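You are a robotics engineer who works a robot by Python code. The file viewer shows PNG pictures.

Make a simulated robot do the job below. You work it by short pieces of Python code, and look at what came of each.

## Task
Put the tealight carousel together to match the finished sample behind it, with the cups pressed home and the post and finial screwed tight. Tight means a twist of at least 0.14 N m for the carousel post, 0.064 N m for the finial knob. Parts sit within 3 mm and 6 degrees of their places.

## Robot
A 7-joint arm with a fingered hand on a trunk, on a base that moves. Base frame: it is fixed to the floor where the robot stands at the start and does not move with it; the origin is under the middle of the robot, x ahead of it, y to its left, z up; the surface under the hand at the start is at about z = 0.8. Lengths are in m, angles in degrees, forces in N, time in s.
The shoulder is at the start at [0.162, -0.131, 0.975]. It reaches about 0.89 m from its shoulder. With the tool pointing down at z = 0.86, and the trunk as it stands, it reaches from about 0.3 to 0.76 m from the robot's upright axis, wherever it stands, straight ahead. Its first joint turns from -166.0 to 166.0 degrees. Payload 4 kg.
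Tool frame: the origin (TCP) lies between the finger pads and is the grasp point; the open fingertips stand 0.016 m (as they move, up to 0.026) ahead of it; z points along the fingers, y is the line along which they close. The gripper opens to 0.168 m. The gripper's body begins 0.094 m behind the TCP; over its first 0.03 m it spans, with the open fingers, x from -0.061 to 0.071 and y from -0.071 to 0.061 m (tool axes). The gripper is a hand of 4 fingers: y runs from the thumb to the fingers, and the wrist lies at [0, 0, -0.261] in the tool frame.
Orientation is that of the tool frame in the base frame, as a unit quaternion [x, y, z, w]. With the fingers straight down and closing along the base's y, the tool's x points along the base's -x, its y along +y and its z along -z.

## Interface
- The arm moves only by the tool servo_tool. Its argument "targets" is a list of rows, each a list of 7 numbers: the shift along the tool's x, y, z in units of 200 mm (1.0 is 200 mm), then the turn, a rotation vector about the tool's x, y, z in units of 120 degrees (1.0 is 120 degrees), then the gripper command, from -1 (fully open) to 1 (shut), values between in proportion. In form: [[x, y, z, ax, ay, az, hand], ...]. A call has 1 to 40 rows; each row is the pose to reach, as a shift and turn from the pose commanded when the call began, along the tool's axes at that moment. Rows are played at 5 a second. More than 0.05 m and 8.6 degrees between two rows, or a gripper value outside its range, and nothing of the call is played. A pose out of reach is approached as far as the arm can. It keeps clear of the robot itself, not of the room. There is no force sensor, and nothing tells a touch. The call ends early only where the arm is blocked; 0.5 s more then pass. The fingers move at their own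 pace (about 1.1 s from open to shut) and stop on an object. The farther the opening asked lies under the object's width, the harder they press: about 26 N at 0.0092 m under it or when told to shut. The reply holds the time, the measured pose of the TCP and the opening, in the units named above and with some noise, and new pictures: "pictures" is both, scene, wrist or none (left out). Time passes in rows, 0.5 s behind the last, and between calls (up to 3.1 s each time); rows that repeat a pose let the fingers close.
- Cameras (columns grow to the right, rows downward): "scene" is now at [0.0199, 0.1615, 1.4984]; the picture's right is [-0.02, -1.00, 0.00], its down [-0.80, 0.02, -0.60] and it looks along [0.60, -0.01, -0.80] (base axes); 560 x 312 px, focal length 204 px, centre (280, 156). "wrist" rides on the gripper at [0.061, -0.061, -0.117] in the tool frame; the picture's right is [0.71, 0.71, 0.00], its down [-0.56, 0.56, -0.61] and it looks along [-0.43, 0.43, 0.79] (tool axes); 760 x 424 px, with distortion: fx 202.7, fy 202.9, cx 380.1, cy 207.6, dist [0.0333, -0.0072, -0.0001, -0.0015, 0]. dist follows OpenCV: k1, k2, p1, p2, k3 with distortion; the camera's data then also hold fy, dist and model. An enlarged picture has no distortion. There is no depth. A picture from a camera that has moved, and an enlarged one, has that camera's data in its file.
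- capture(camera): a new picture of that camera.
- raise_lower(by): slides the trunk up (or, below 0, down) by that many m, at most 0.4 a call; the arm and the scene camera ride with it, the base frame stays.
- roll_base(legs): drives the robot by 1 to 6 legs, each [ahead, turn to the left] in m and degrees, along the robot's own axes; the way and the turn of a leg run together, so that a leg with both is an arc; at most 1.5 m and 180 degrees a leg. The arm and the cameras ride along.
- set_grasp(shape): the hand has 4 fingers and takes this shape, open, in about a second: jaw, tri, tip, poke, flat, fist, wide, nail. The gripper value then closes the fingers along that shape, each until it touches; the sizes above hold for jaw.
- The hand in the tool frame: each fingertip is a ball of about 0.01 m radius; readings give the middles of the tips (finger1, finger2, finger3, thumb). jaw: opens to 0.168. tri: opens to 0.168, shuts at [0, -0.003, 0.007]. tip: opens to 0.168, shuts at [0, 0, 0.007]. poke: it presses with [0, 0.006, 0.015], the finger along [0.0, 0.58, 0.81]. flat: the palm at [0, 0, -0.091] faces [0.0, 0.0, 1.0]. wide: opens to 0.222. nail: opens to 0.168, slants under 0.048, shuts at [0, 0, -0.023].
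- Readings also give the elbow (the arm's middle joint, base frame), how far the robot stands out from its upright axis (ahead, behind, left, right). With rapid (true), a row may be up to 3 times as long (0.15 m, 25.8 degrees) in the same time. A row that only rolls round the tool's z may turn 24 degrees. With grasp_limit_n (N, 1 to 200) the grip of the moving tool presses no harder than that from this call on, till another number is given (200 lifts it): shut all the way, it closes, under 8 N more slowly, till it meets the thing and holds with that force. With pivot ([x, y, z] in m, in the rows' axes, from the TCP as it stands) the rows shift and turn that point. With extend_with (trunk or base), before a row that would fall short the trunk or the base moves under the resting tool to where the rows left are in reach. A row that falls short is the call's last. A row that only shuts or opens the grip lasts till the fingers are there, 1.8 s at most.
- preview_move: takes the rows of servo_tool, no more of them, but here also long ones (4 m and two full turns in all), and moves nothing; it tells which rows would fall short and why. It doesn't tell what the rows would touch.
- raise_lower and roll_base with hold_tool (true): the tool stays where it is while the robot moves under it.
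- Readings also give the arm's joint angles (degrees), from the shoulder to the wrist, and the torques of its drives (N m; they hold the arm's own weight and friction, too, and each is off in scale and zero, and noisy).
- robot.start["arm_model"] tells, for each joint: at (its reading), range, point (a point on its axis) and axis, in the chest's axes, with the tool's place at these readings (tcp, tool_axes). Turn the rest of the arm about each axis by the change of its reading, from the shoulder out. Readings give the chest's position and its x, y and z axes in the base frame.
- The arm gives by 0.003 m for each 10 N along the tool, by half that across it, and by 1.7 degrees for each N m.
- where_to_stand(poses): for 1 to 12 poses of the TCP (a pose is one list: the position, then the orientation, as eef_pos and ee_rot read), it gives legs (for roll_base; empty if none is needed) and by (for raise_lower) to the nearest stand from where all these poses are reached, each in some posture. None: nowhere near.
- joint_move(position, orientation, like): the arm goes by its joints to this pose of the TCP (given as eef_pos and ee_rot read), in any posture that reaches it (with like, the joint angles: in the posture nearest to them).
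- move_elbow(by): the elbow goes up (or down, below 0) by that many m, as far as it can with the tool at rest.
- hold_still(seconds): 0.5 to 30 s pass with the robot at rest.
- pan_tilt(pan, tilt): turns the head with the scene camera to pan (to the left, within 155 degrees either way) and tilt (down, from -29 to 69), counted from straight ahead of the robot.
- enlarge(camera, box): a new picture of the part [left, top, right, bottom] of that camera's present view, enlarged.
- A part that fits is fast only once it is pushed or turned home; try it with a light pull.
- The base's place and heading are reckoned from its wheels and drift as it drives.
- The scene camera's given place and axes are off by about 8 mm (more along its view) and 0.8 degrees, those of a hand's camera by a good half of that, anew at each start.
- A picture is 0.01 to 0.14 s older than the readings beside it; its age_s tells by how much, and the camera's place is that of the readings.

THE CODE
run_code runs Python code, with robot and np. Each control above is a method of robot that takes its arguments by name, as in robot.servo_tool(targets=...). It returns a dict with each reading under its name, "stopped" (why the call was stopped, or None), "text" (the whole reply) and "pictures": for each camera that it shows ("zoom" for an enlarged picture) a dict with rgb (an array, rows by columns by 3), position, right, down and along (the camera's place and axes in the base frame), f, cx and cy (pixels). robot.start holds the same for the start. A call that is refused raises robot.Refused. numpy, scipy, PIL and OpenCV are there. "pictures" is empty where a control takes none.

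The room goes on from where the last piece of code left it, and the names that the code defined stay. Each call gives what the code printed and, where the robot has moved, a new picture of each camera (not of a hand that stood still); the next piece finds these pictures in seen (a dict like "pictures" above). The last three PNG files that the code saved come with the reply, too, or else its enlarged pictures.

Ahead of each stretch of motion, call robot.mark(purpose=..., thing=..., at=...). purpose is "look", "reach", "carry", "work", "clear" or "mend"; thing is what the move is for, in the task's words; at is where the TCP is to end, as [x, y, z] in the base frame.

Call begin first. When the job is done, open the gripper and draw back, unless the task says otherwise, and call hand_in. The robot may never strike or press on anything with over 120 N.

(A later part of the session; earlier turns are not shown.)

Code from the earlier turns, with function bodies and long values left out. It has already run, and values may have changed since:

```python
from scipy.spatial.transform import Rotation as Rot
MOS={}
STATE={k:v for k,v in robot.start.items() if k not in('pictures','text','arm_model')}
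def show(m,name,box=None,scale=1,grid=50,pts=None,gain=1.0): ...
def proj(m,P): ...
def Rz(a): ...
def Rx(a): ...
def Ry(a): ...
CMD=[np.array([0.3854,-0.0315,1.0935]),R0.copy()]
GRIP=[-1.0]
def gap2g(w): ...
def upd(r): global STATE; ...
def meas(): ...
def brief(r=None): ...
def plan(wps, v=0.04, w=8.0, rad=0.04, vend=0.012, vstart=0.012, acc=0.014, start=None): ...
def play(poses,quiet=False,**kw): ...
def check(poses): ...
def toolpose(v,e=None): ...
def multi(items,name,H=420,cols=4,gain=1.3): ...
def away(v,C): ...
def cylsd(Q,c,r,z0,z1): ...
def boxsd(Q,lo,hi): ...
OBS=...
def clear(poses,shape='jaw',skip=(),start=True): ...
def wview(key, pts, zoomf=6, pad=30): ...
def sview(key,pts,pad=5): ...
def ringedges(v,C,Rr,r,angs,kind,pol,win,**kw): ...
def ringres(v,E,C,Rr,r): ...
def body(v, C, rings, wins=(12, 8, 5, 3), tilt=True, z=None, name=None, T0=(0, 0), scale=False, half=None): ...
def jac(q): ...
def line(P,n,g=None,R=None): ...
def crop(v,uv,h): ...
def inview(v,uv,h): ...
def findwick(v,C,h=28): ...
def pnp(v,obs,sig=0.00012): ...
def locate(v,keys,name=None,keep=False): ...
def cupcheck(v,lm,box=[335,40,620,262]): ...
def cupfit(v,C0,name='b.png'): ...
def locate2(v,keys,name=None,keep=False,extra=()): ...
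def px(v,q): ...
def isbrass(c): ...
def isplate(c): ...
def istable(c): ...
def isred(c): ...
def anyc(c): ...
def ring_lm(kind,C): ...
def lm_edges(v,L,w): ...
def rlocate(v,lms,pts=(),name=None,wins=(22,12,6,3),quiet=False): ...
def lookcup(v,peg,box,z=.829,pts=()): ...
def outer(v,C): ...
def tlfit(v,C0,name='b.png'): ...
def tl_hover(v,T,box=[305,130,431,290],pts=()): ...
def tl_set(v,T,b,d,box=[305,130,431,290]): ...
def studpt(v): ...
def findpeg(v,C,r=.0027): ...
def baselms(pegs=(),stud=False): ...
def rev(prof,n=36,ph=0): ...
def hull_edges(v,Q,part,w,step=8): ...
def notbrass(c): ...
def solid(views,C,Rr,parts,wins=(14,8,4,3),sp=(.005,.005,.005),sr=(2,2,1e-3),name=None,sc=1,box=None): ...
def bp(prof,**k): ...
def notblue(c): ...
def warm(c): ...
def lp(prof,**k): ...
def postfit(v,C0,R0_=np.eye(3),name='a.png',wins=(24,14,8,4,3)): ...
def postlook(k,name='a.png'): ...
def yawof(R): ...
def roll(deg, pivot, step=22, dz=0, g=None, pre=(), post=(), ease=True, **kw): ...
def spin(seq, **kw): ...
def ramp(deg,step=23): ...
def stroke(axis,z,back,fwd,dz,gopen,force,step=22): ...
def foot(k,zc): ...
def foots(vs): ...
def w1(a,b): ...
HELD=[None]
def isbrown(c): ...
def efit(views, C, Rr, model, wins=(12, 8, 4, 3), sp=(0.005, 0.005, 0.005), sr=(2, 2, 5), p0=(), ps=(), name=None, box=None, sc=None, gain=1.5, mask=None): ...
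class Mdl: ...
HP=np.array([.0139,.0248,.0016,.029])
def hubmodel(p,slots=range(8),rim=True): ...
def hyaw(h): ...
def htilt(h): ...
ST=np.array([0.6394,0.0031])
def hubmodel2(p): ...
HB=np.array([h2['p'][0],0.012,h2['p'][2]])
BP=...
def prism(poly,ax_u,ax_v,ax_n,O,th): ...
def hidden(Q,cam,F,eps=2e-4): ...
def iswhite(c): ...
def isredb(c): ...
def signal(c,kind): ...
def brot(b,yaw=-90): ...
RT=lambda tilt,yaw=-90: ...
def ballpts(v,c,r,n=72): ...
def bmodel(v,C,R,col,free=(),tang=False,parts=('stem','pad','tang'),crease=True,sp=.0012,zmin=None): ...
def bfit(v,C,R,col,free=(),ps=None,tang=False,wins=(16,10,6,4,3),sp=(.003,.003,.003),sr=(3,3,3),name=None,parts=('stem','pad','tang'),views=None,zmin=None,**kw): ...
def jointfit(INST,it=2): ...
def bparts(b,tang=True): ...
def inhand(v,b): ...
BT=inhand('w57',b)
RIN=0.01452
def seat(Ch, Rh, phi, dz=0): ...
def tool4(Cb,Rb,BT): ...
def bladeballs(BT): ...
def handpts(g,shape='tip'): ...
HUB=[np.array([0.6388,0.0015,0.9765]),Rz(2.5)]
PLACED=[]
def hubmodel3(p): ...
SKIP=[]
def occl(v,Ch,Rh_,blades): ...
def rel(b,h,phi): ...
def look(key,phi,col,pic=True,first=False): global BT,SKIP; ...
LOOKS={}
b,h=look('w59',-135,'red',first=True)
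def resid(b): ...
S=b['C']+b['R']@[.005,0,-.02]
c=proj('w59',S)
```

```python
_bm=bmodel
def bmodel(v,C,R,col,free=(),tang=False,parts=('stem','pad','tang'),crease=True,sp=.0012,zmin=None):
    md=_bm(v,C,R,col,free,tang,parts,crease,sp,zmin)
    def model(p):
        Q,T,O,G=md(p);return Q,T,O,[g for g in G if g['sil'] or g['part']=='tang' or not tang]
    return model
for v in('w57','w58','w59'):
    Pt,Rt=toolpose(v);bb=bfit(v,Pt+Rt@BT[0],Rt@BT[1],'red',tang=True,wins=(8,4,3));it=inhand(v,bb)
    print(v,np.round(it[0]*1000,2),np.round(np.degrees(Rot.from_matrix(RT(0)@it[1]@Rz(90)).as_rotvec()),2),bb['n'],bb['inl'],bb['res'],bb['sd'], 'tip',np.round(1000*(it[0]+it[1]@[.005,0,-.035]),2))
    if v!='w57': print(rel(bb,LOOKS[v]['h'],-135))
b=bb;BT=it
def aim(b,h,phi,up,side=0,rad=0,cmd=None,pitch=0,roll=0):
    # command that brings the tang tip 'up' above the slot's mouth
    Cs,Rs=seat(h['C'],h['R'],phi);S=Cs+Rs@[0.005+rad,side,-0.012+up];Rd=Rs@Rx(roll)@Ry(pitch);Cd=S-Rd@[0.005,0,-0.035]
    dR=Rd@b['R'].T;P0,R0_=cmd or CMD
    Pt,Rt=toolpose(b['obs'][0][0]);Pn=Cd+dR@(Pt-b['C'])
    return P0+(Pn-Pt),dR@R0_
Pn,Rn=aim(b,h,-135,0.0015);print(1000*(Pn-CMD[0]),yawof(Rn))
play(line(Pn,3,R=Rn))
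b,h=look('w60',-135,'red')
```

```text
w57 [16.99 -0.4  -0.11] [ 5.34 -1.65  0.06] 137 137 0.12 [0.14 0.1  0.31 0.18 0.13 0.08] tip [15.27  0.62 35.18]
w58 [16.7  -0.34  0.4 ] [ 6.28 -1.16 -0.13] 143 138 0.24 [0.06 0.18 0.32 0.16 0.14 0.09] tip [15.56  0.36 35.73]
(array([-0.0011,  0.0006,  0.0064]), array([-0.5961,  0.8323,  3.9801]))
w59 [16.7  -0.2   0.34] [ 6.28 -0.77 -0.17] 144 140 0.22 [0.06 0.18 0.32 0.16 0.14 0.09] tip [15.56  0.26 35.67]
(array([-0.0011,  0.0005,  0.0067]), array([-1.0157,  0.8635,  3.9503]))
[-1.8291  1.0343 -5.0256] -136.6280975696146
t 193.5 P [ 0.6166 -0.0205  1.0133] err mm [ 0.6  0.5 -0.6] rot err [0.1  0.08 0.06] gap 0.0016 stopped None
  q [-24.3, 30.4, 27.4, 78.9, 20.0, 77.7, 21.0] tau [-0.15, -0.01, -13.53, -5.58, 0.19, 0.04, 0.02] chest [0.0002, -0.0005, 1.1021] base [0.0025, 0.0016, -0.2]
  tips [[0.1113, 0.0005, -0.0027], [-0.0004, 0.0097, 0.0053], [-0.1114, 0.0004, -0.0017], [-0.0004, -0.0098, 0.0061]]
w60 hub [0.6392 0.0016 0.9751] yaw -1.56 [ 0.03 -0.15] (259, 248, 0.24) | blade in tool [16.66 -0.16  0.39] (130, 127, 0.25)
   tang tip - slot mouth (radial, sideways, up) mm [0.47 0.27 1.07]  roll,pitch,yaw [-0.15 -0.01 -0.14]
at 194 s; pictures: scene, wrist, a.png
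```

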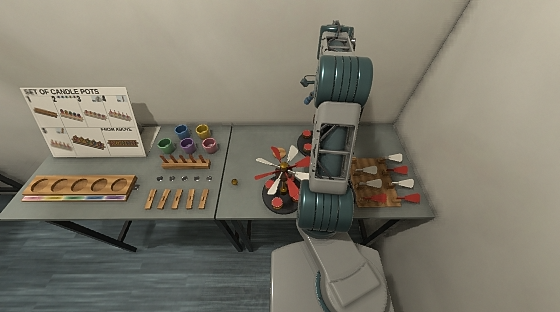

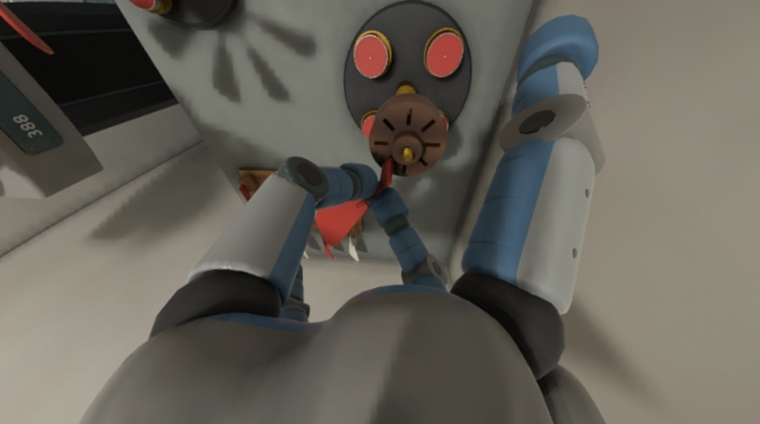

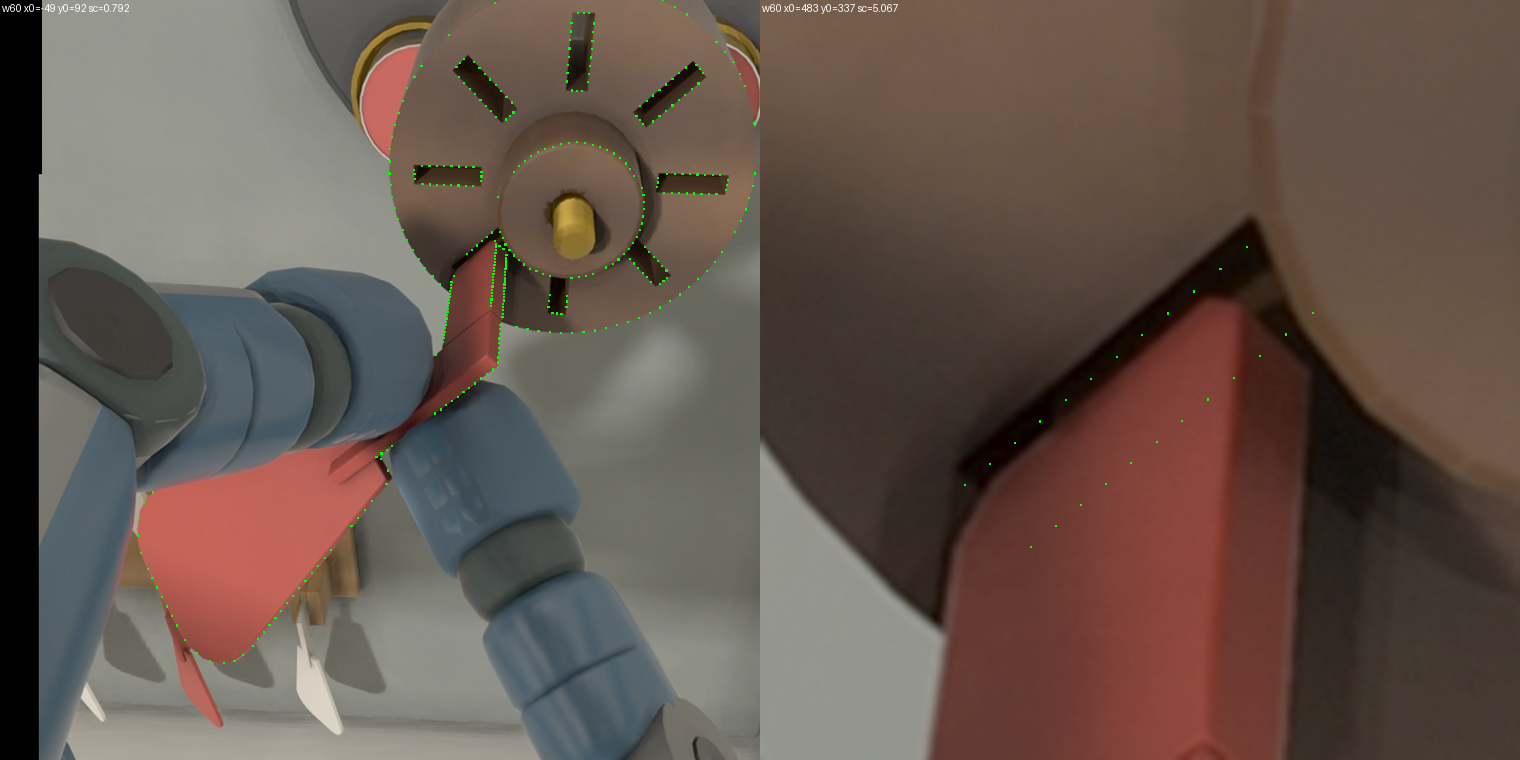

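```python
c0=(CMD[0].copy(),CMD[1].copy())
def aimp(b,h,phi,up,side=0,rad=0,cmd=None):
    # shift only, the turn stays
    d,a=rel(b,h,phi);Cs,Rs=seat(h['C'],h['R'],phi);P0,R0_=cmd or CMD
    return P0+Rs@(np.array([rad,side,up])-d),R0_
play([(*aimp(b,h,-135,u,cmd=c0,rad=0.0001),1.0) for u in(0.0008,0.0,-0.0015,-0.003)])
b,h=look('w61',-135,'red')
```

```text
t 194.6 P [ 0.6169 -0.0208  1.0101] err mm [ 0.8 -0.3  0.2] rot err [-0.    0.04  0.06] gap 0.0016 stopped None
  q [-24.6, 30.9, 27.7, 79.3, 19.2, 77.0, 21.7] tau [0.12, 0.33, -13.25, -5.55, 0.03, 0.06, 0.01] chest [0.0001, -0.0005, 1.1021] base [0.0025, 0.0016, -0.2]
  tips [[0.1113, 0.0005, -0.0027], [-0.0004, 0.0097, 0.0053], [-0.1114, 0.0004, -0.0017], [-0.0004, -0.0098, 0.0061]]
w61 hub [0.6392 0.0011 0.9758] yaw -1.49 [-0.02 -0.14] (266, 251, 0.24) | blade in tool [16.45  0.1   0.91] (123, 119, 0.3)
   tang tip - slot mouth (radial, sideways, up) mm [ 0.5   0.49 -3.37]  roll,pitch,yaw [-0.26 -0.11 -0.23]
at 195 s; pictures: scene, wrist, a.png
```

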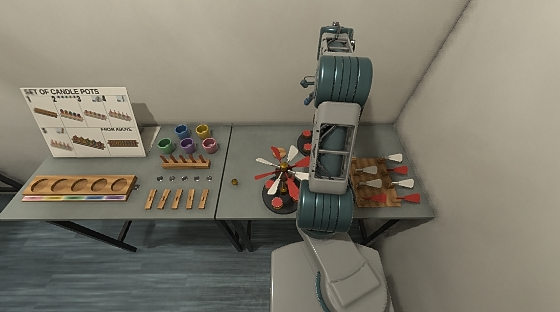

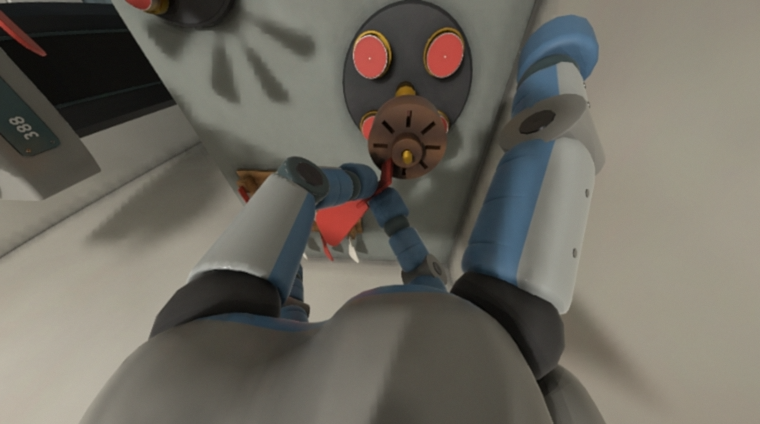

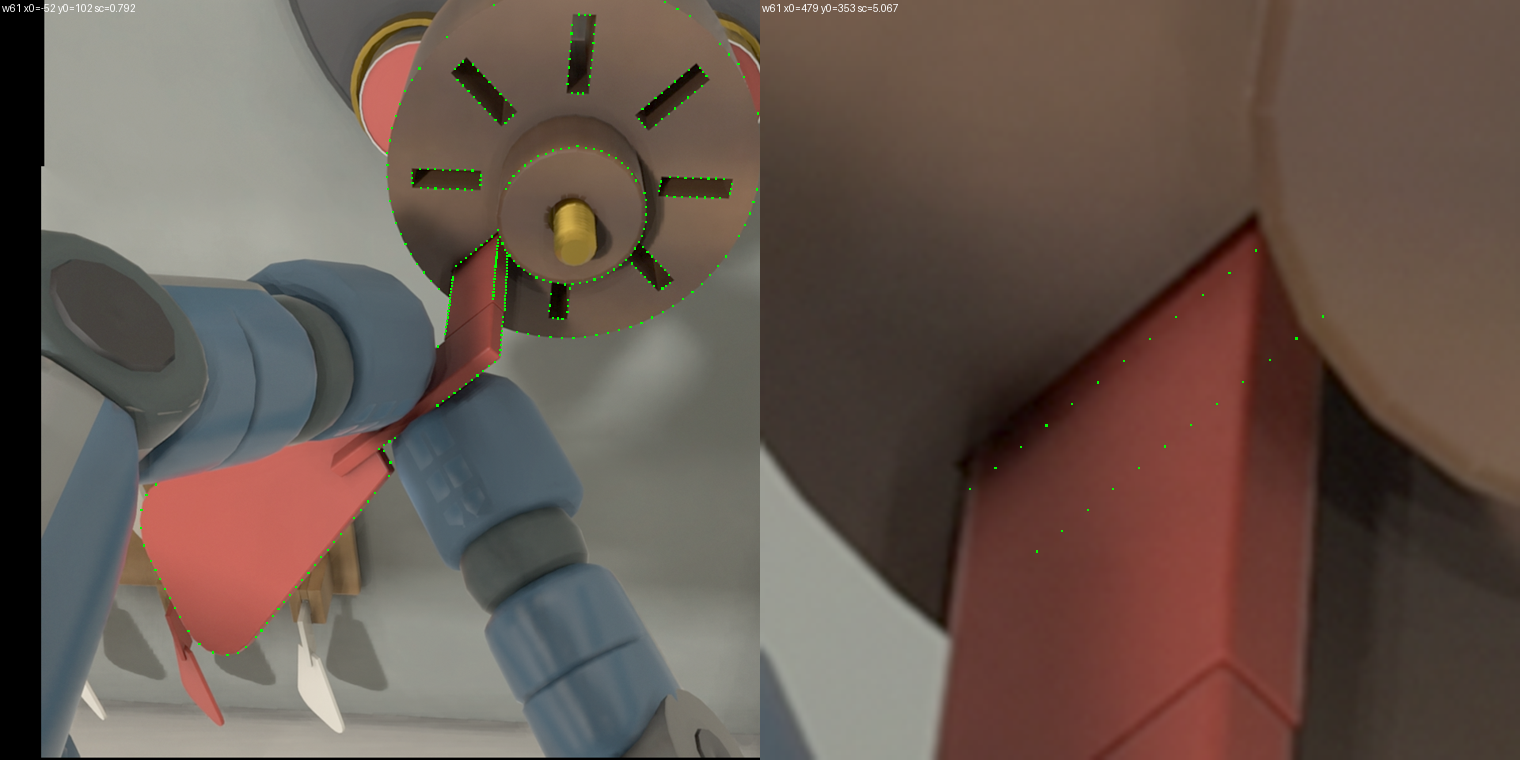

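```python
Cs,Rs=seat(h['C'],h['R'],-135)
play(plan([(CMD[0]+Rs@[-0.0002,-0.0001,-0.0212],None,None)],v=0.007,vstart=0.005,vend=0.003))
b,h=look('w62',-135,'red')
```

```text
t 195.7 P [ 0.6163 -0.0209  0.9887] err mm [ 0.1 -0.6  0. ] rot err [0.06 0.19 0.05] gap 0.0016 stopped None
  q [-25.9, 33.2, 28.7, 81.8, 15.5, 73.6, 24.5] tau [0.28, 0.43, -13.08, -5.25, 0.03, 0.12, 0.01] chest [0.0001, -0.0005, 1.1021] base [0.0025, 0.0016, -0.2]
  tips [[0.1113, 0.0005, -0.0027], [-0.0004, 0.0097, 0.0053], [-0.1114, 0.0004, -0.0017], [-0.0004, -0.0098, 0.0061]]
w62 hub [0.6393 0.0009 0.9751] yaw -1.77 [ 0.73 -0.47] (242, 238, 0.27) | blade in tool [15.85  0.71  1.07] (63, 59, 0.25)
   tang tip - slot mouth (radial, sideways, up) mm [  0.71   0.72 -24.1 ]  roll,pitch,yaw [ 0.17  1.04 -0.42]
at 196 s; pictures: scene, wrist, a.png
```

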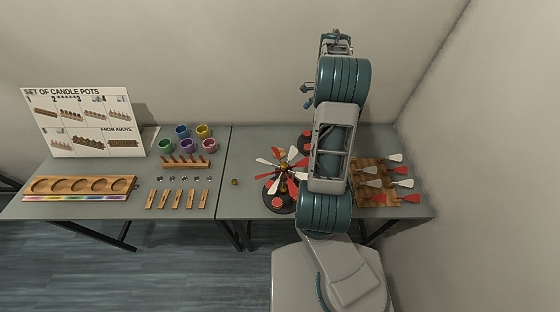

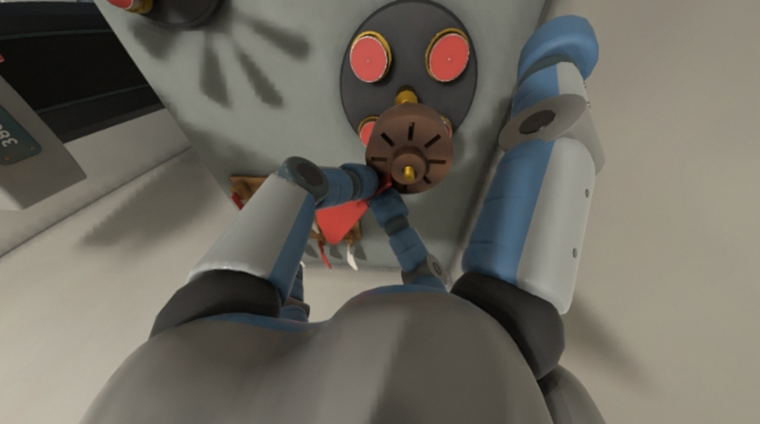

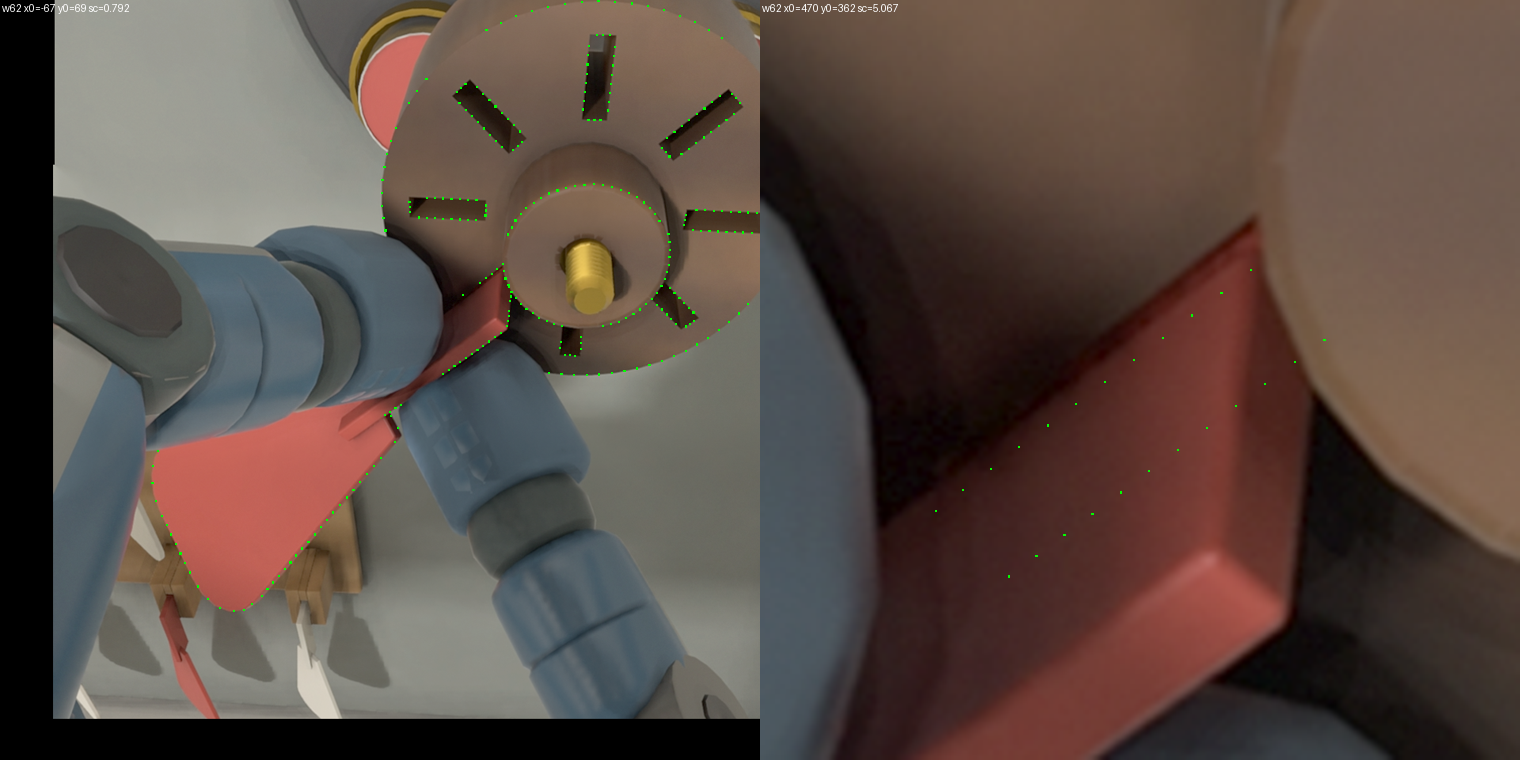

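```python
PLACED.append((5,'red'));HELD[0]=None
XS={1:0.3485,2:0.4104,3:0.4723,4:0.5342}
RACK={f'{c}{i}':np.array([XS[i],y,0.8442]) for c,y in(('L',-0.1438),('R',-0.2688)) for i in XS}
COL=dict(L1='red',L2='white',L3='white',L4='red',R1='red',R2='white',R3='red',R4='white')
LEFT=[k for k in RACK if k!='L4'];ROFF=np.array([-0.0007,-0.0015,-0.0002])
def bladepts():
    Q=[[s,0,z] for s in np.arange(0,.036,.003) for z in(-.001,-.006,-.011)]
    for s in np.arange(.027,.0851,.003):
        w=.007+(s-.027)/.058*.013
        if s>.075: w=min(w,.0085+np.sqrt(max(.0001-(s-.075)**2,0)))
        for u in np.linspace(-1,1,9): Q.append([s,u*w*.766,-.004+u*w*.643])
    return np.array(Q)
BQ=bladepts()
from scipy.spatial import cKDTree
def setobs(skip=None):
    Q=[HUB[0]+(BQ+[RIN,0,.012])@(HUB[1]@Rz(45*k)).T for k,c in PLACED]
    t1=cKDTree(np.vstack(Q));OBS['rotor']=lambda q:t1.query(q)[0]-.0013
    Q=[RACK[k]+ROFF+BQ@Rz(-90).T for k in LEFT if k!=skip]+[np.array([[9,9,9.]])]
    t2=cKDTree(np.vstack(Q));OBS['blades']=lambda q:t2.query(q)[0]-.0013
    OBS['rack']=lambda q:np.minimum.reduce([boxsd(q,[.32,-.29,.79],[.558,-.125,.81])]+[boxsd(q,c+ROFF+[-.0066,-.0165,-.04],c+ROFF+[.0066,.0062,-.0122]) for k,c in RACK.items() if k!=skip])
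    OBS['hub']=lambda q:np.minimum(cylsd(q,HUB[0][:2],.029,.952,.976),cylsd(q,HUB[0][:2],.011,.95,.988))
GO=gap2g(0.022)
def pickpose(name,s,tilt,z=0.847):
    c=RACK[name]+ROFF;R_=RT(tilt);ball=np.array([c[0],c[1]-s,z-0.006]);return ball-R_@[0,0,.006],R_
setobs('L1')
Pg,Rg=pickpose('L1',0.0165,-3);Pg=Pg+[0.0012,0,0]
P0=CMD[0].copy();GRIP0=GRIP[0];GRIP[0]=GO
ps=[(P0,CMD[1],GO)]+plan([(P0+[0,0,0.052],None,None),([0.52,-0.10,1.04],Rz(-20)@RT(-3),None),([Pg[0]+.01,Pg[1],0.94],Rg,None),([Pg[0],Pg[1],0.885],None,None),(Pg,None,None)],v=0.042,rad=[.03,.06,.05,.02],vend=0.005,vstart=0.008)
GRIP[0]=GRIP0
clear(ps[2:],shape='tip',start=False);ok=check(ps);print(np.round([p[0] for p in ps],3))
```

```text
clear: {'sample': 65, 'wall': 73, 'rack': (20, [0.35, -0.16, 0.85]), 'pots': 400, 'finial': 376, 'post': 37, 'base': 169, 'hub': 37, 'rotor': (25, [0.61, -0.03, 1.03]), 'blades': (11, [0.35, -0.16, 0.85])}
16 rows: every row is in reach
[[ 0.616 -0.02   0.989]
 [ 0.616 -0.02   0.999]
 [ 0.615 -0.021  1.023]
 [ 0.598 -0.035  1.04 ]
 [ 0.57  -0.058  1.04 ]
 [ 0.542 -0.08   1.038]
 [ 0.512 -0.099  1.03 ]
 [ 0.478 -0.116  1.014]
 [ 0.445 -0.129  0.993]
 [ 0.412 -0.141  0.973]
 [ 0.379 -0.154  0.951]
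 [ 0.356 -0.161  0.921]
 [ 0.35  -0.161  0.891]
 [ 0.349 -0.161  0.868]
 [ 0.349 -0.161  0.853]
 [ 0.349 -0.161  0.847]]
at 196 s; pictures: scene, wrist
```

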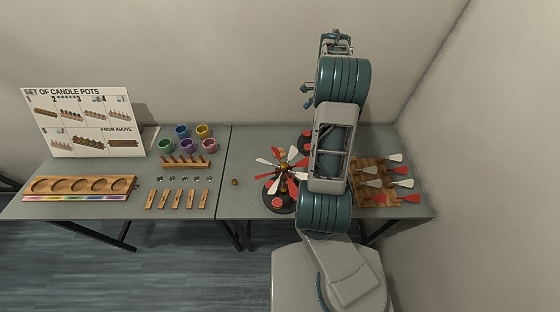

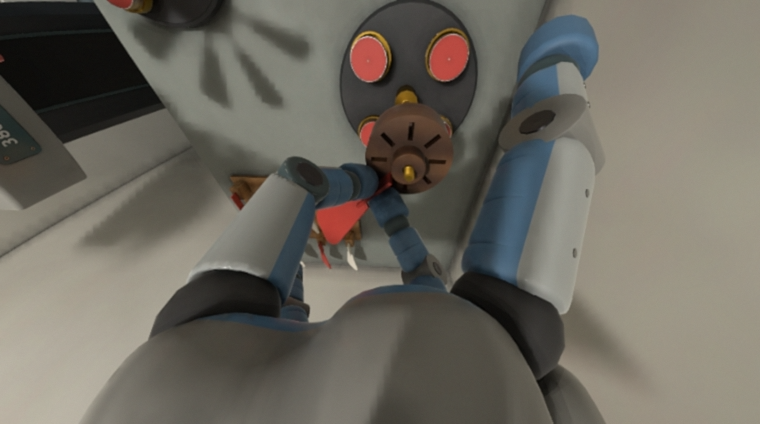

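```python
robot.mark(purpose='clear',thing='red blade',at=[float(x) for x in CMD[0]])
play(ps[:1])
def rlook(key,name,pic=True):
    P,R=meas();c=RACK[name]+ROFF
    m=wview(key,[c+[a,b_,z] for a in(-.02,.02) for b_ in(-.085,.01) for z in(-.014,.012)],pad=60)
    b=bfit(key,c,Rx(1.4)@Rz(-90),COL[name],wins=(24,16,8,4,3),sp=(.003,.003,.0007),sr=(1,1.5,1.5))
    top=lambda s:b['C']+b['R']@[s,0,0]
    it=R.T@(b['C']-P);ball=P+R@[0,0,.006];q=b['R'].T@(ball-b['C'])
    print(name,b['C'],brot(b),b['n'],b['inl'],b['res'],'| pinch point in blade (s, side, below top) mm',np.round(1000*q*[1,1,-1],2))
    if pic:
        tp=np.array(STATE['fingertips']);show(key,'b.png',scale=min(2,900/max(m['rgb'].shape[:2])),gain=1.3,grid=100,pts=np.vstack([b['obs'][0][2]]+[ballpts(key,P+R@tp[i],.01) for i in(1,3)]))
    return b,q
if STATE['finger_gap']>0.015:
    robot.mark(purpose='reach',thing='red blade',at=[float(x) for x in Pg])
    play(ps[1:])
    rb,q=rlook('w63','L1')
```

```text
t 197.1 P [ 0.6162 -0.021   0.9886] err mm [-0.  -0.7 -0.1] rot err [0.06 0.19 0.05] gap 0.023 stopped None
  q [-25.9, 33.3, 28.7, 81.8, 15.4, 73.5, 24.5] tau [0.45, 0.01, -13.35, -5.78, 0.1, 0.12, -0.01] chest [0.0001, -0.0005, 1.1021] base [0.0025, 0.0016, -0.2]
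  tips [[0.1222, -0.0003, -0.0119], [0.0, 0.0203, 0.0068], [-0.1222, -0.0003, -0.012], [-0.0009, -0.0196, 0.0058]]
t 200.6 P [ 0.348  -0.1614  0.8477] err mm [-1.   0.1  0.7] rot err [-0.08  0.01  0.24] gap 0.023 stopped None
  q [-30.2, 87.4, 16.3, 136.0, 1.8, 25.1, -58.2] tau [0.96, 0.1, -8.62, -3.41, 0.16, -0.14, -0.05] chest [0.0006, 0.0018, 1.1031] base [0.0025, 0.0016, -0.2]
  tips [[0.1238, 0.0002, -0.0125], [0.0, 0.0203, 0.0068], [-0.1235, 0.0001, -0.013], [-0.0009, -0.0196, 0.0058]]
L1 [ 0.3474 -0.1455  0.8441] [ 1.09 -0.1  -0.29] 143 134 0.18 | pinch point in blade (s, side, below top) mm [16.28  0.64  2.09]
at 201 s; pictures: scene, wrist, b.png
```

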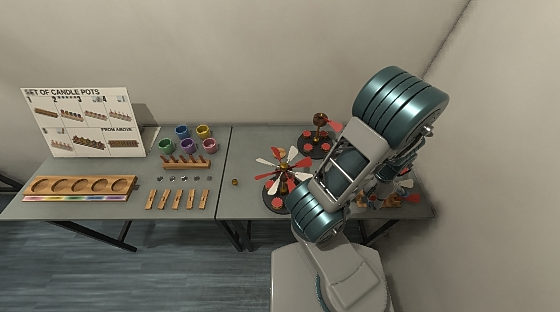

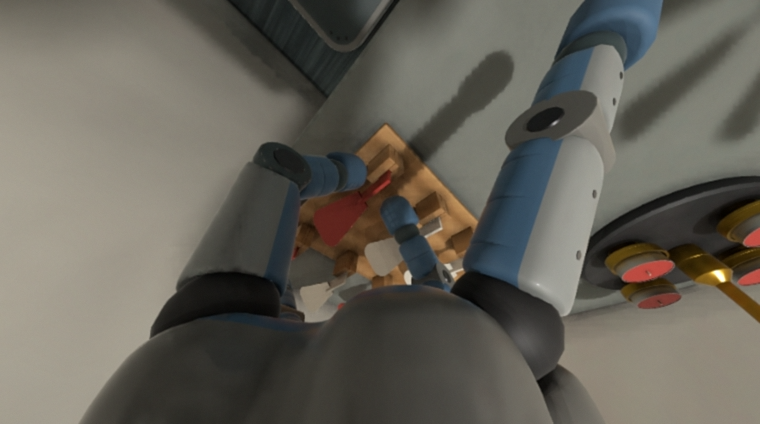

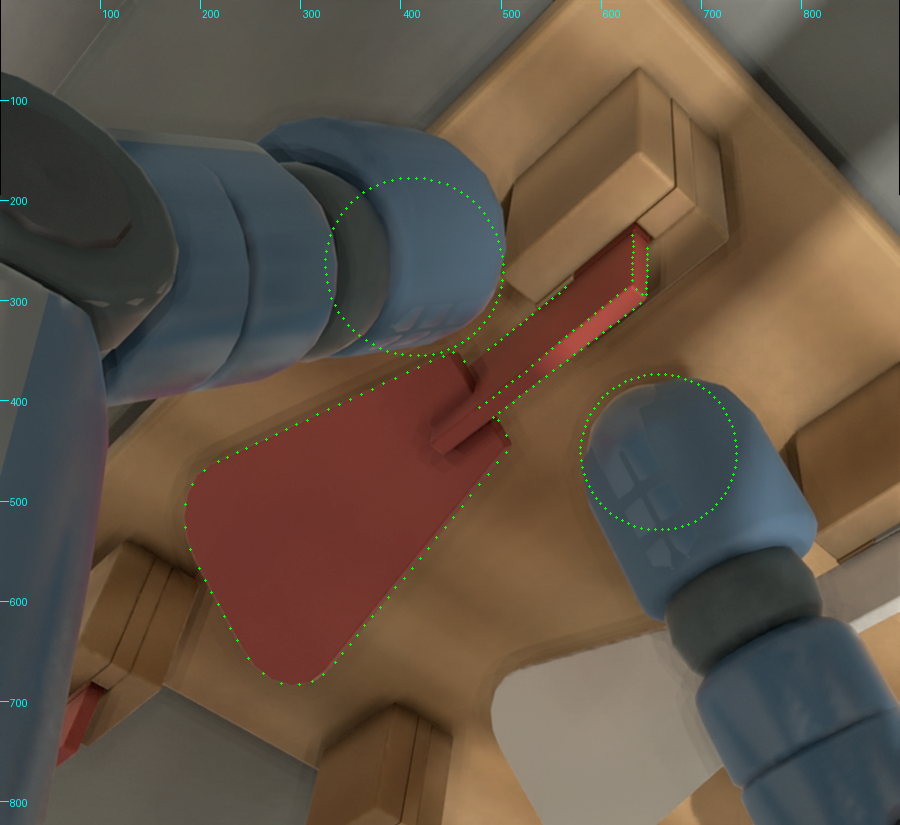

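```python
def rotor_scene(key,phi0,name=None):
    sview(key,[np.r_[ST,0.98]+[a,b_,0] for a in(-.1,.1) for b_ in(-.1,.1)],pad=2)
    m=MOS[key];best=[]
    for a in np.arange(-22,22.1,.5):
        sc=0
        for k,c in PLACED:
            q=proj(key,np.r_[ST,0.976]+(BQ[36:]+[RIN,0,.012])@Rz(phi0+a+45*k).T);cc=px(key,q);sc+=(isredb(cc)&(cc[:,0]>60)).mean() if c=='red' else 0
        best.append((sc,a))
    s_=np.array(best);w=np.maximum(s_[:,0]-s_[:,0].max()*.9,0);a=(w*s_[:,1]).sum()/w.sum()
    if name: show(key,name,scale=2,gain=1.2,pts=np.vstack([proj(key,np.r_[ST,0.976]+(BQ[36::3]+[RIN,0,.012])@Rz(phi0+a+45*k).T) for k,c in PLACED]))
    return phi0+a,s_[:,0].max()
print(rotor_scene('s63',-1.8,'a.png'))
def pinch(name,rb,q,s=None,depth=0.0026,force=6,lift=0.036):
    global BT
    d=rb['R']@np.array([0 if s is None else s-q[0],-q[1],-depth-q[2]]);P1=CMD[0]+d
    rows=([(P1,CMD[1],GRIP[0])] if np.linalg.norm(d)>.0005 else [])
    if not rows: P1=CMD[0].copy()
    G0=GRIP[0];GRIP[0]=1.0
    up=plan([(P1+[-0.0008,0,lift],None,None)],v=0.014,vstart=0.005,vend=0.010,start=(P1,CMD[1]));GRIP[0]=G0
    P,R=meas();BT=(R.T@(rb['C']-P-d),R.T@rb['R'])
    robot.mark(purpose='carry',thing=COL[name]+' blade',at=[0.639,0.0,0.99])
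    play(rows+[(P1,CMD[1],1.0)]+up,grasp_limit_n=force);LEFT.remove(name)
def hlook(key,col):
    global BT
    P,R=meas()
    m=wview(key,[P+R@[a,b_,z] for a in(-.072,.024) for b_ in(-.018,.018) for z in(0,0.037)])
    b=bfit(key,P+R@BT[0],R@BT[1],col,tang=True,wins=(24,16,8,4,3),sp=(.002,.002,.002),sr=(3,3,3),name='b.png')
    BT=inhand(key,b);q=BT[1].T@(np.array([0,0,.0057])-BT[0])
    print('in tool',np.round(1000*BT[0],2),'world turn',brot(b),b['n'],b['inl'],b['res'],'pinch (s, side, below top)',np.round(1000*q*[1,1,-1],2));HELD[0]=bladeballs(BT)
pinch('L1',rb,q)
hlook('w64','red')
```

```text
(np.float64(-2.7439775910364146), np.float64(0.9055555555555556))
t 202.8 P [ 0.3472 -0.1598  0.8836] err mm [-0.4  1.7  1.1] rot err [-0.08  0.01  0.24] gap 0.0 stopped None
  q [-30.2, 87.7, 9.1, 135.8, 1.9, 32.5, -58.8] tau [0.91, 0.63, -7.72, -3.87, 0.11, -0.12, -0.06] chest [0.0008, 0.0015, 1.1031] base [0.0025, 0.0016, -0.2]
  tips [[0.1229, -0.0002, -0.0117], [0.0002, 0.0066, 0.0076], [-0.1232, -0.0001, -0.0126], [-0.0006, -0.0079, 0.0075]]
in tool [ 17.79 -10.83   6.4 ] world turn [  0.4  -19.56   2.35] 70 46 0.75 pinch (s, side, below top) [18.11 10.13  1.85]
at 203 s; pictures: scene, wrist, a.png, b.png
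```

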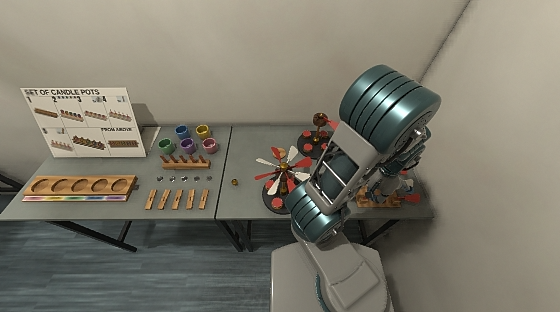

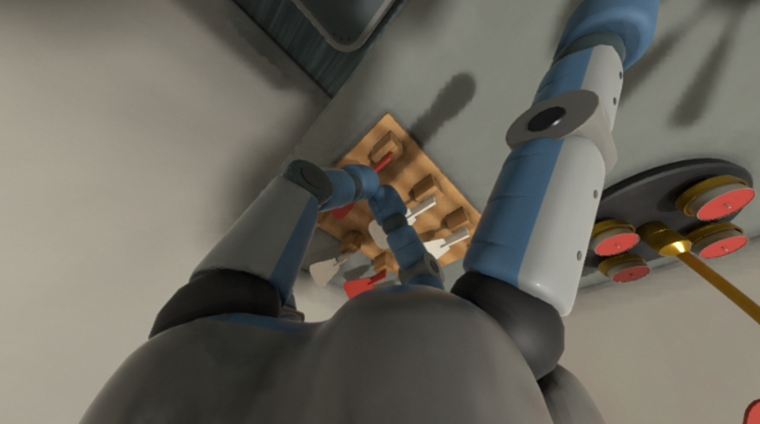

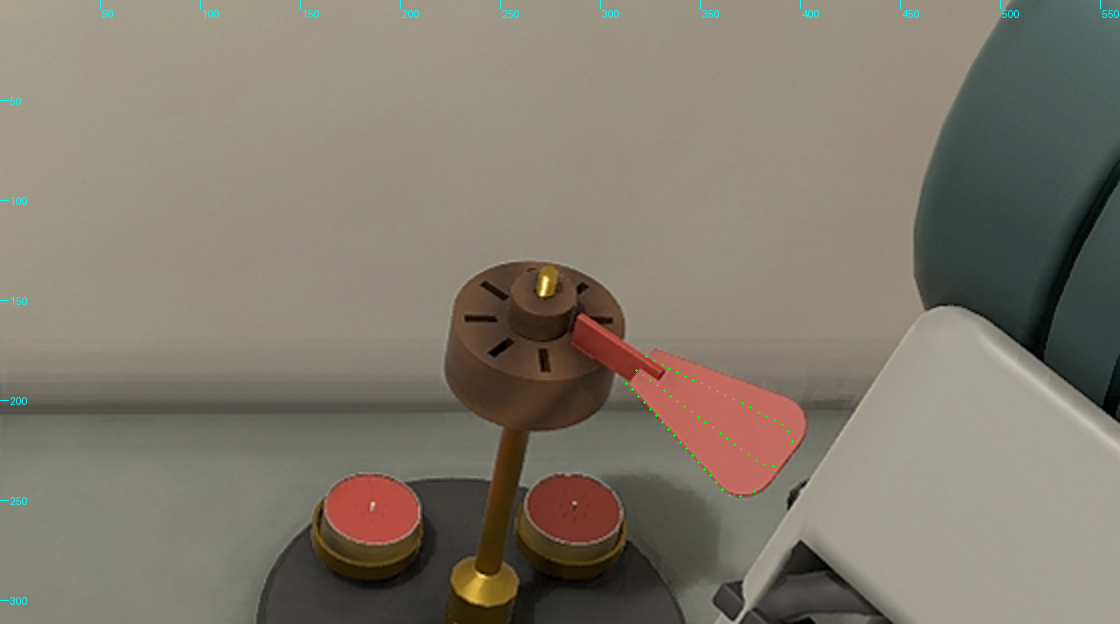

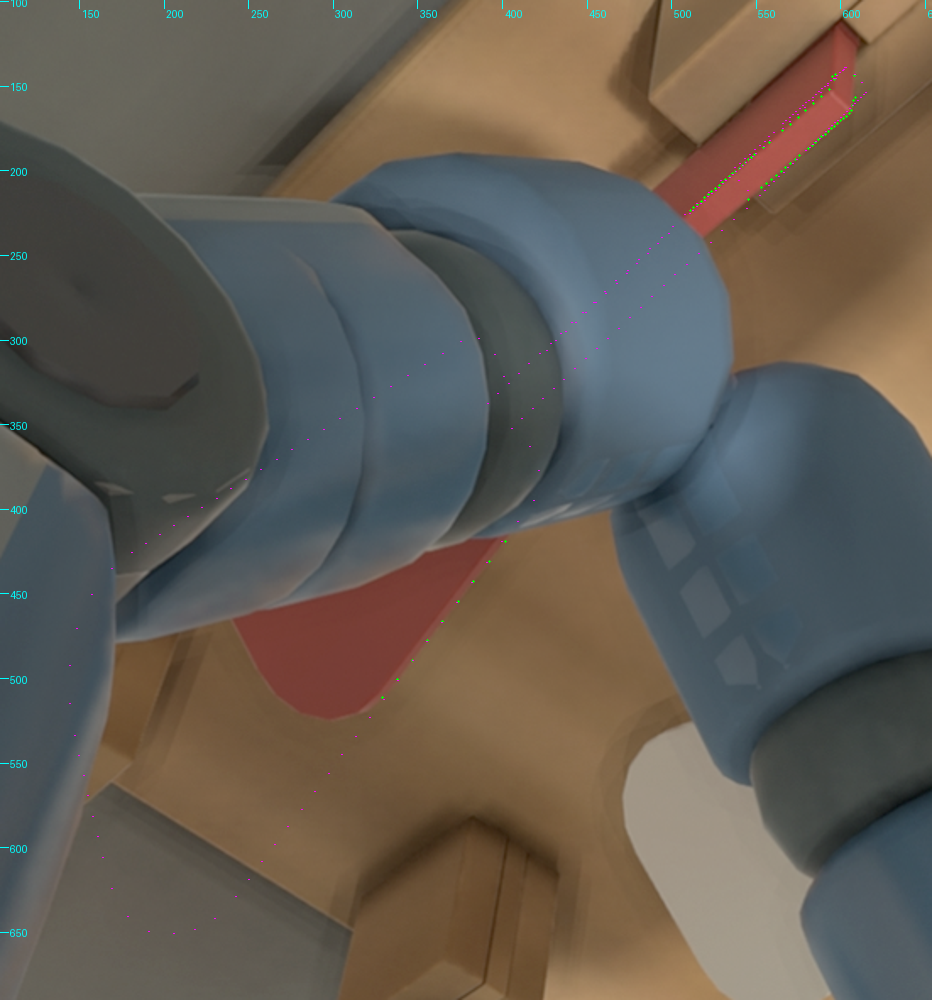

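```python
LEFT.append('L1');HELD[0]=None
Pg2=np.array([0.3485,-0.1615,0.8462])
robot.mark(purpose='mend',thing='red blade',at=[float(x) for x in Pg2])
P0=CMD[0].copy();GRIP[0]=GO
play([(P0,CMD[1],GO)]+plan([(Pg2,None,None)],v=0.014,vend=0.004),grasp_limit_n=10)
rb,q=rlook('w65','L1')
```

```text
t 204.8 P [ 0.3493 -0.1607  0.8464] err mm [0.8 0.8 0.2] rot err [0.08 0.01 0.32] gap 0.0239 stopped None
  q [-29.5, 86.9, 16.1, 136.8, 1.8, 24.6, -58.3] tau [0.54, 0.12, -9.01, -3.12, 0.0, -0.09, -0.02] chest [0.0008, 0.0014, 1.1031] base [0.0025, 0.0016, -0.2]
  tips [[0.1237, -0.0008, -0.0122], [0.0002, 0.0207, 0.0063], [-0.124, -0.0005, -0.0122], [-0.0006, -0.0211, 0.0067]]
L1 [ 0.3492 -0.145   0.844 ] [ 1.19 -2.   -0.19] 143 139 0.17 | pinch point in blade (s, side, below top) mm [16.03 -0.02  3.31]
at 205 s; pictures: scene, wrist, b.png
```

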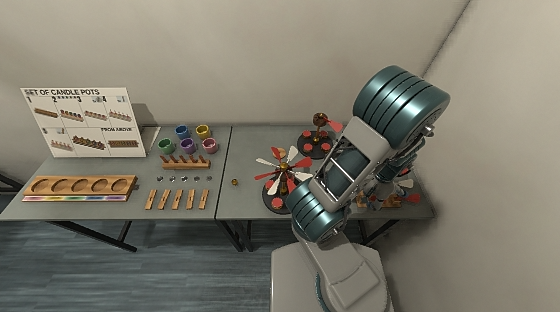

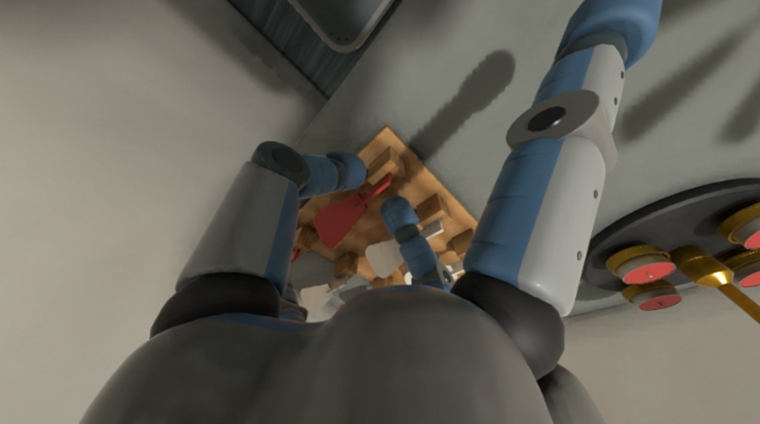

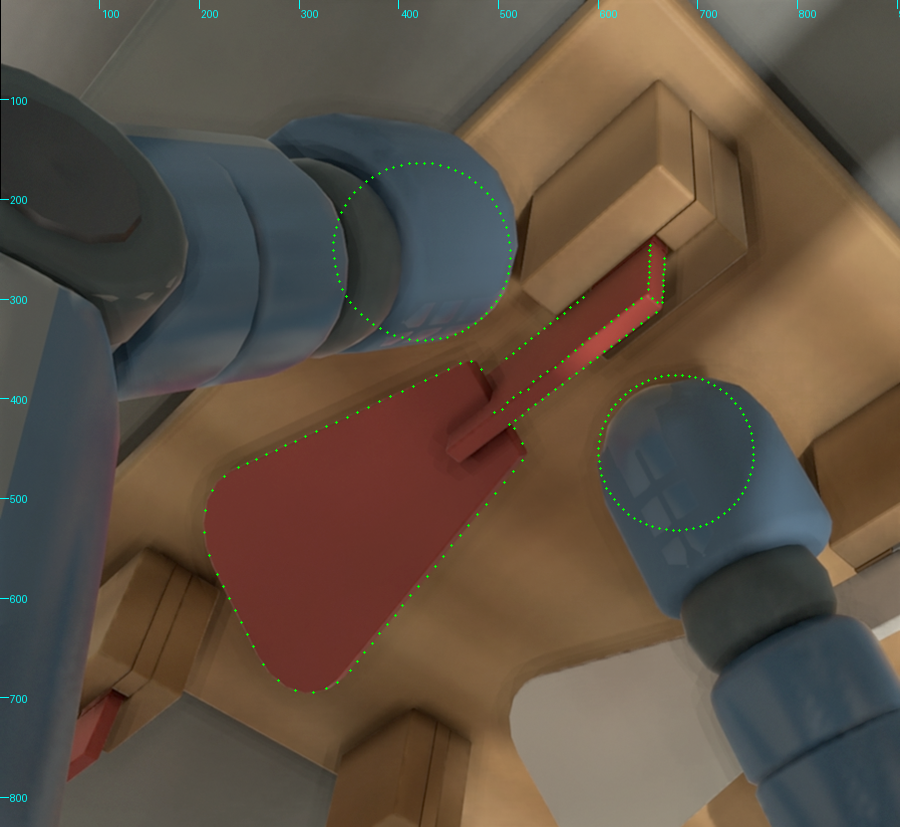

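```python
P1=CMD[0]+[0,0,-0.0016]
play([(P1,CMD[1],GO),(P1,CMD[1],GO),(P1,CMD[1],1.0)],grasp_limit_n=10)
rb,q=rlook('w66','L1')
```

```text
t 206.6 P [ 0.3498 -0.1607  0.8465] err mm [1.3 0.8 1.9] rot err [-0.16  0.08  0.08] gap 0.0056 stopped None
  q [-29.6, 86.8, 16.1, 136.7, 1.9, 24.6, -58.2] tau [0.29, -0.27, -8.0, -3.17, -0.18, -0.08, -0.03] chest [0.0005, 0.0015, 1.1032] base [0.0025, 0.0016, -0.2]
  tips [[0.1198, 0.0001, -0.0092], [0.0002, 0.007, 0.0043], [-0.1206, 0.0002, -0.0097], [-0.0003, -0.0102, 0.0056]]
L1 [ 0.3495 -0.1451  0.8445] [ 0.82 -1.49 -0.02] 95 88 0.19 | pinch point in blade (s, side, below top) mm [15.99  0.15  3.73]
at 207 s; pictures: scene, wrist, b.png
```

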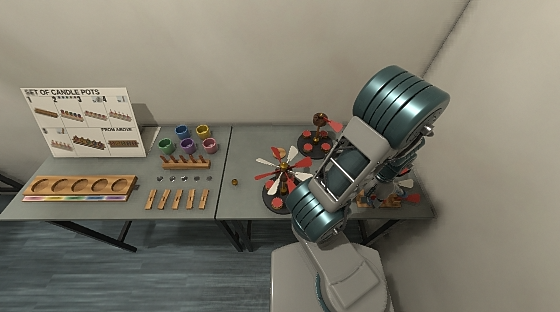

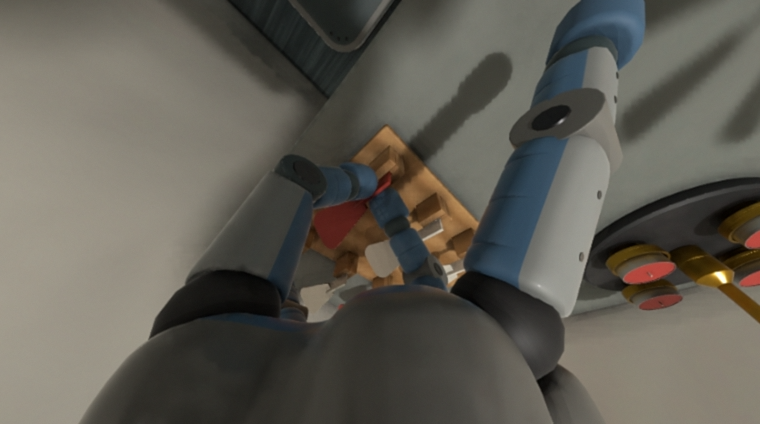

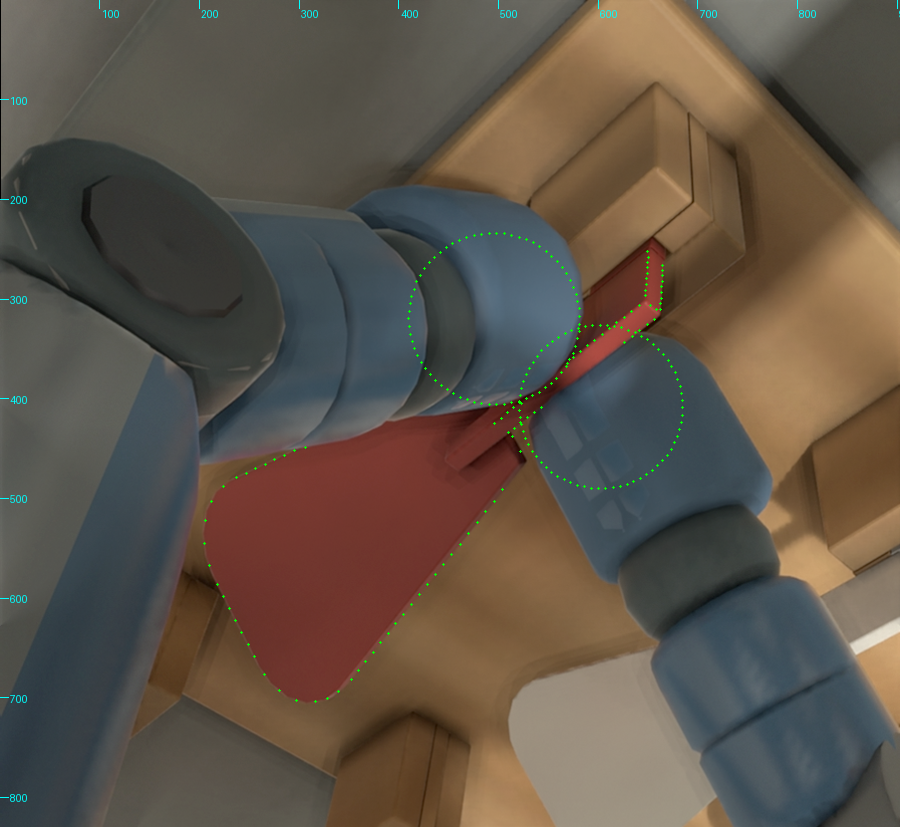

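```python
def carry(name,rb,phi,via=None,up=0.007,force=None,go=True,zt=1.058):
    global BT
    P,R=meas();BT=(R.T@(rb['C']-P),R.T@rb['R']);HELD[0]=bladeballs(BT)
    Ph,Rh=tool4(*seat(*HUB,phi,0.023+up),BT);Ph=Ph-[0.0005,0.0004,0]
    P0=CMD[0].copy();R0_=CMD[1];dy=((yawof(Rh)-yawof(R0_)+180)%360)-180;mid=lambda t:Rz(dy*t)@R0_
    u=np.r_[(Ph-P0)[:2],0];L=np.linalg.norm(u);u/=L
    w=[(P0+[-.0005,0,0.036],None,None)]+(via(P0,Ph,mid) if via else [(np.r_[(P0+u*.2*L)[:2],1.0],mid(.25),None),(np.r_[(P0+u*.5*L)[:2],zt],mid(.6),None)])+[(np.r_[(Ph-u*.012)[:2],zt],mid(.97),None),(np.r_[Ph[:2],Ph[2]+.018],Rh,None),(Ph,None,None)]
    ps=plan(w,v=0.042,rad=[.008]+[.05]*(len(w)-4)+[.025,.01],vend=0.005,vstart=0.004,acc=0.012)
    setobs(name);c=clear(ps[3:],shape='tip',start=False);ok=check(ps)
    if go and ok and c>0.003:
        robot.mark(purpose='carry',thing=COL[name]+' blade',at=[float(x) for x in Ph-[0,0,.023+up]])
        play(ps,**({'grasp_limit_n':force} if force else {}));LEFT.remove(name);return True
    print(np.round([p[0] for p in ps],3));return False
HUB[0]=np.array([0.6392,0.0013,0.9755]);HUB[1]=Rz(-2.3)
if carry('L1',rb,-45): b,h=look('w67',-45,'red',first=True)
```

```text
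clear: {'sample': 63, 'wall': 39, 'rack': 80, 'pots': 399, 'finial': 358, 'post': (10, [0.66, -0.02, 1.03]), 'base': 140, 'hub': (3, [0.66, -0.02, 1.02]), 'rotor': (17, [0.66, -0.02, 1.02]), 'blades': 70}
16 rows: every row is in reach
[[ 0.348 -0.162  0.852]
 [ 0.348 -0.162  0.872]
 [ 0.358 -0.157  0.9  ]
 [ 0.376 -0.149  0.935]
 [ 0.396 -0.14   0.97 ]
 [ 0.42  -0.129  1.001]
 [ 0.451 -0.115  1.025]
 [ 0.484 -0.1    1.044]
 [ 0.52  -0.084  1.055]
 [ 0.557 -0.067  1.058]
 [ 0.593 -0.051  1.058]
 [ 0.624 -0.037  1.058]
 [ 0.648 -0.026  1.054]
 [ 0.658 -0.022  1.038]
 [ 0.659 -0.021  1.026]
 [ 0.659 -0.021  1.02 ]]
at 207 s; pictures: scene, wrist
```

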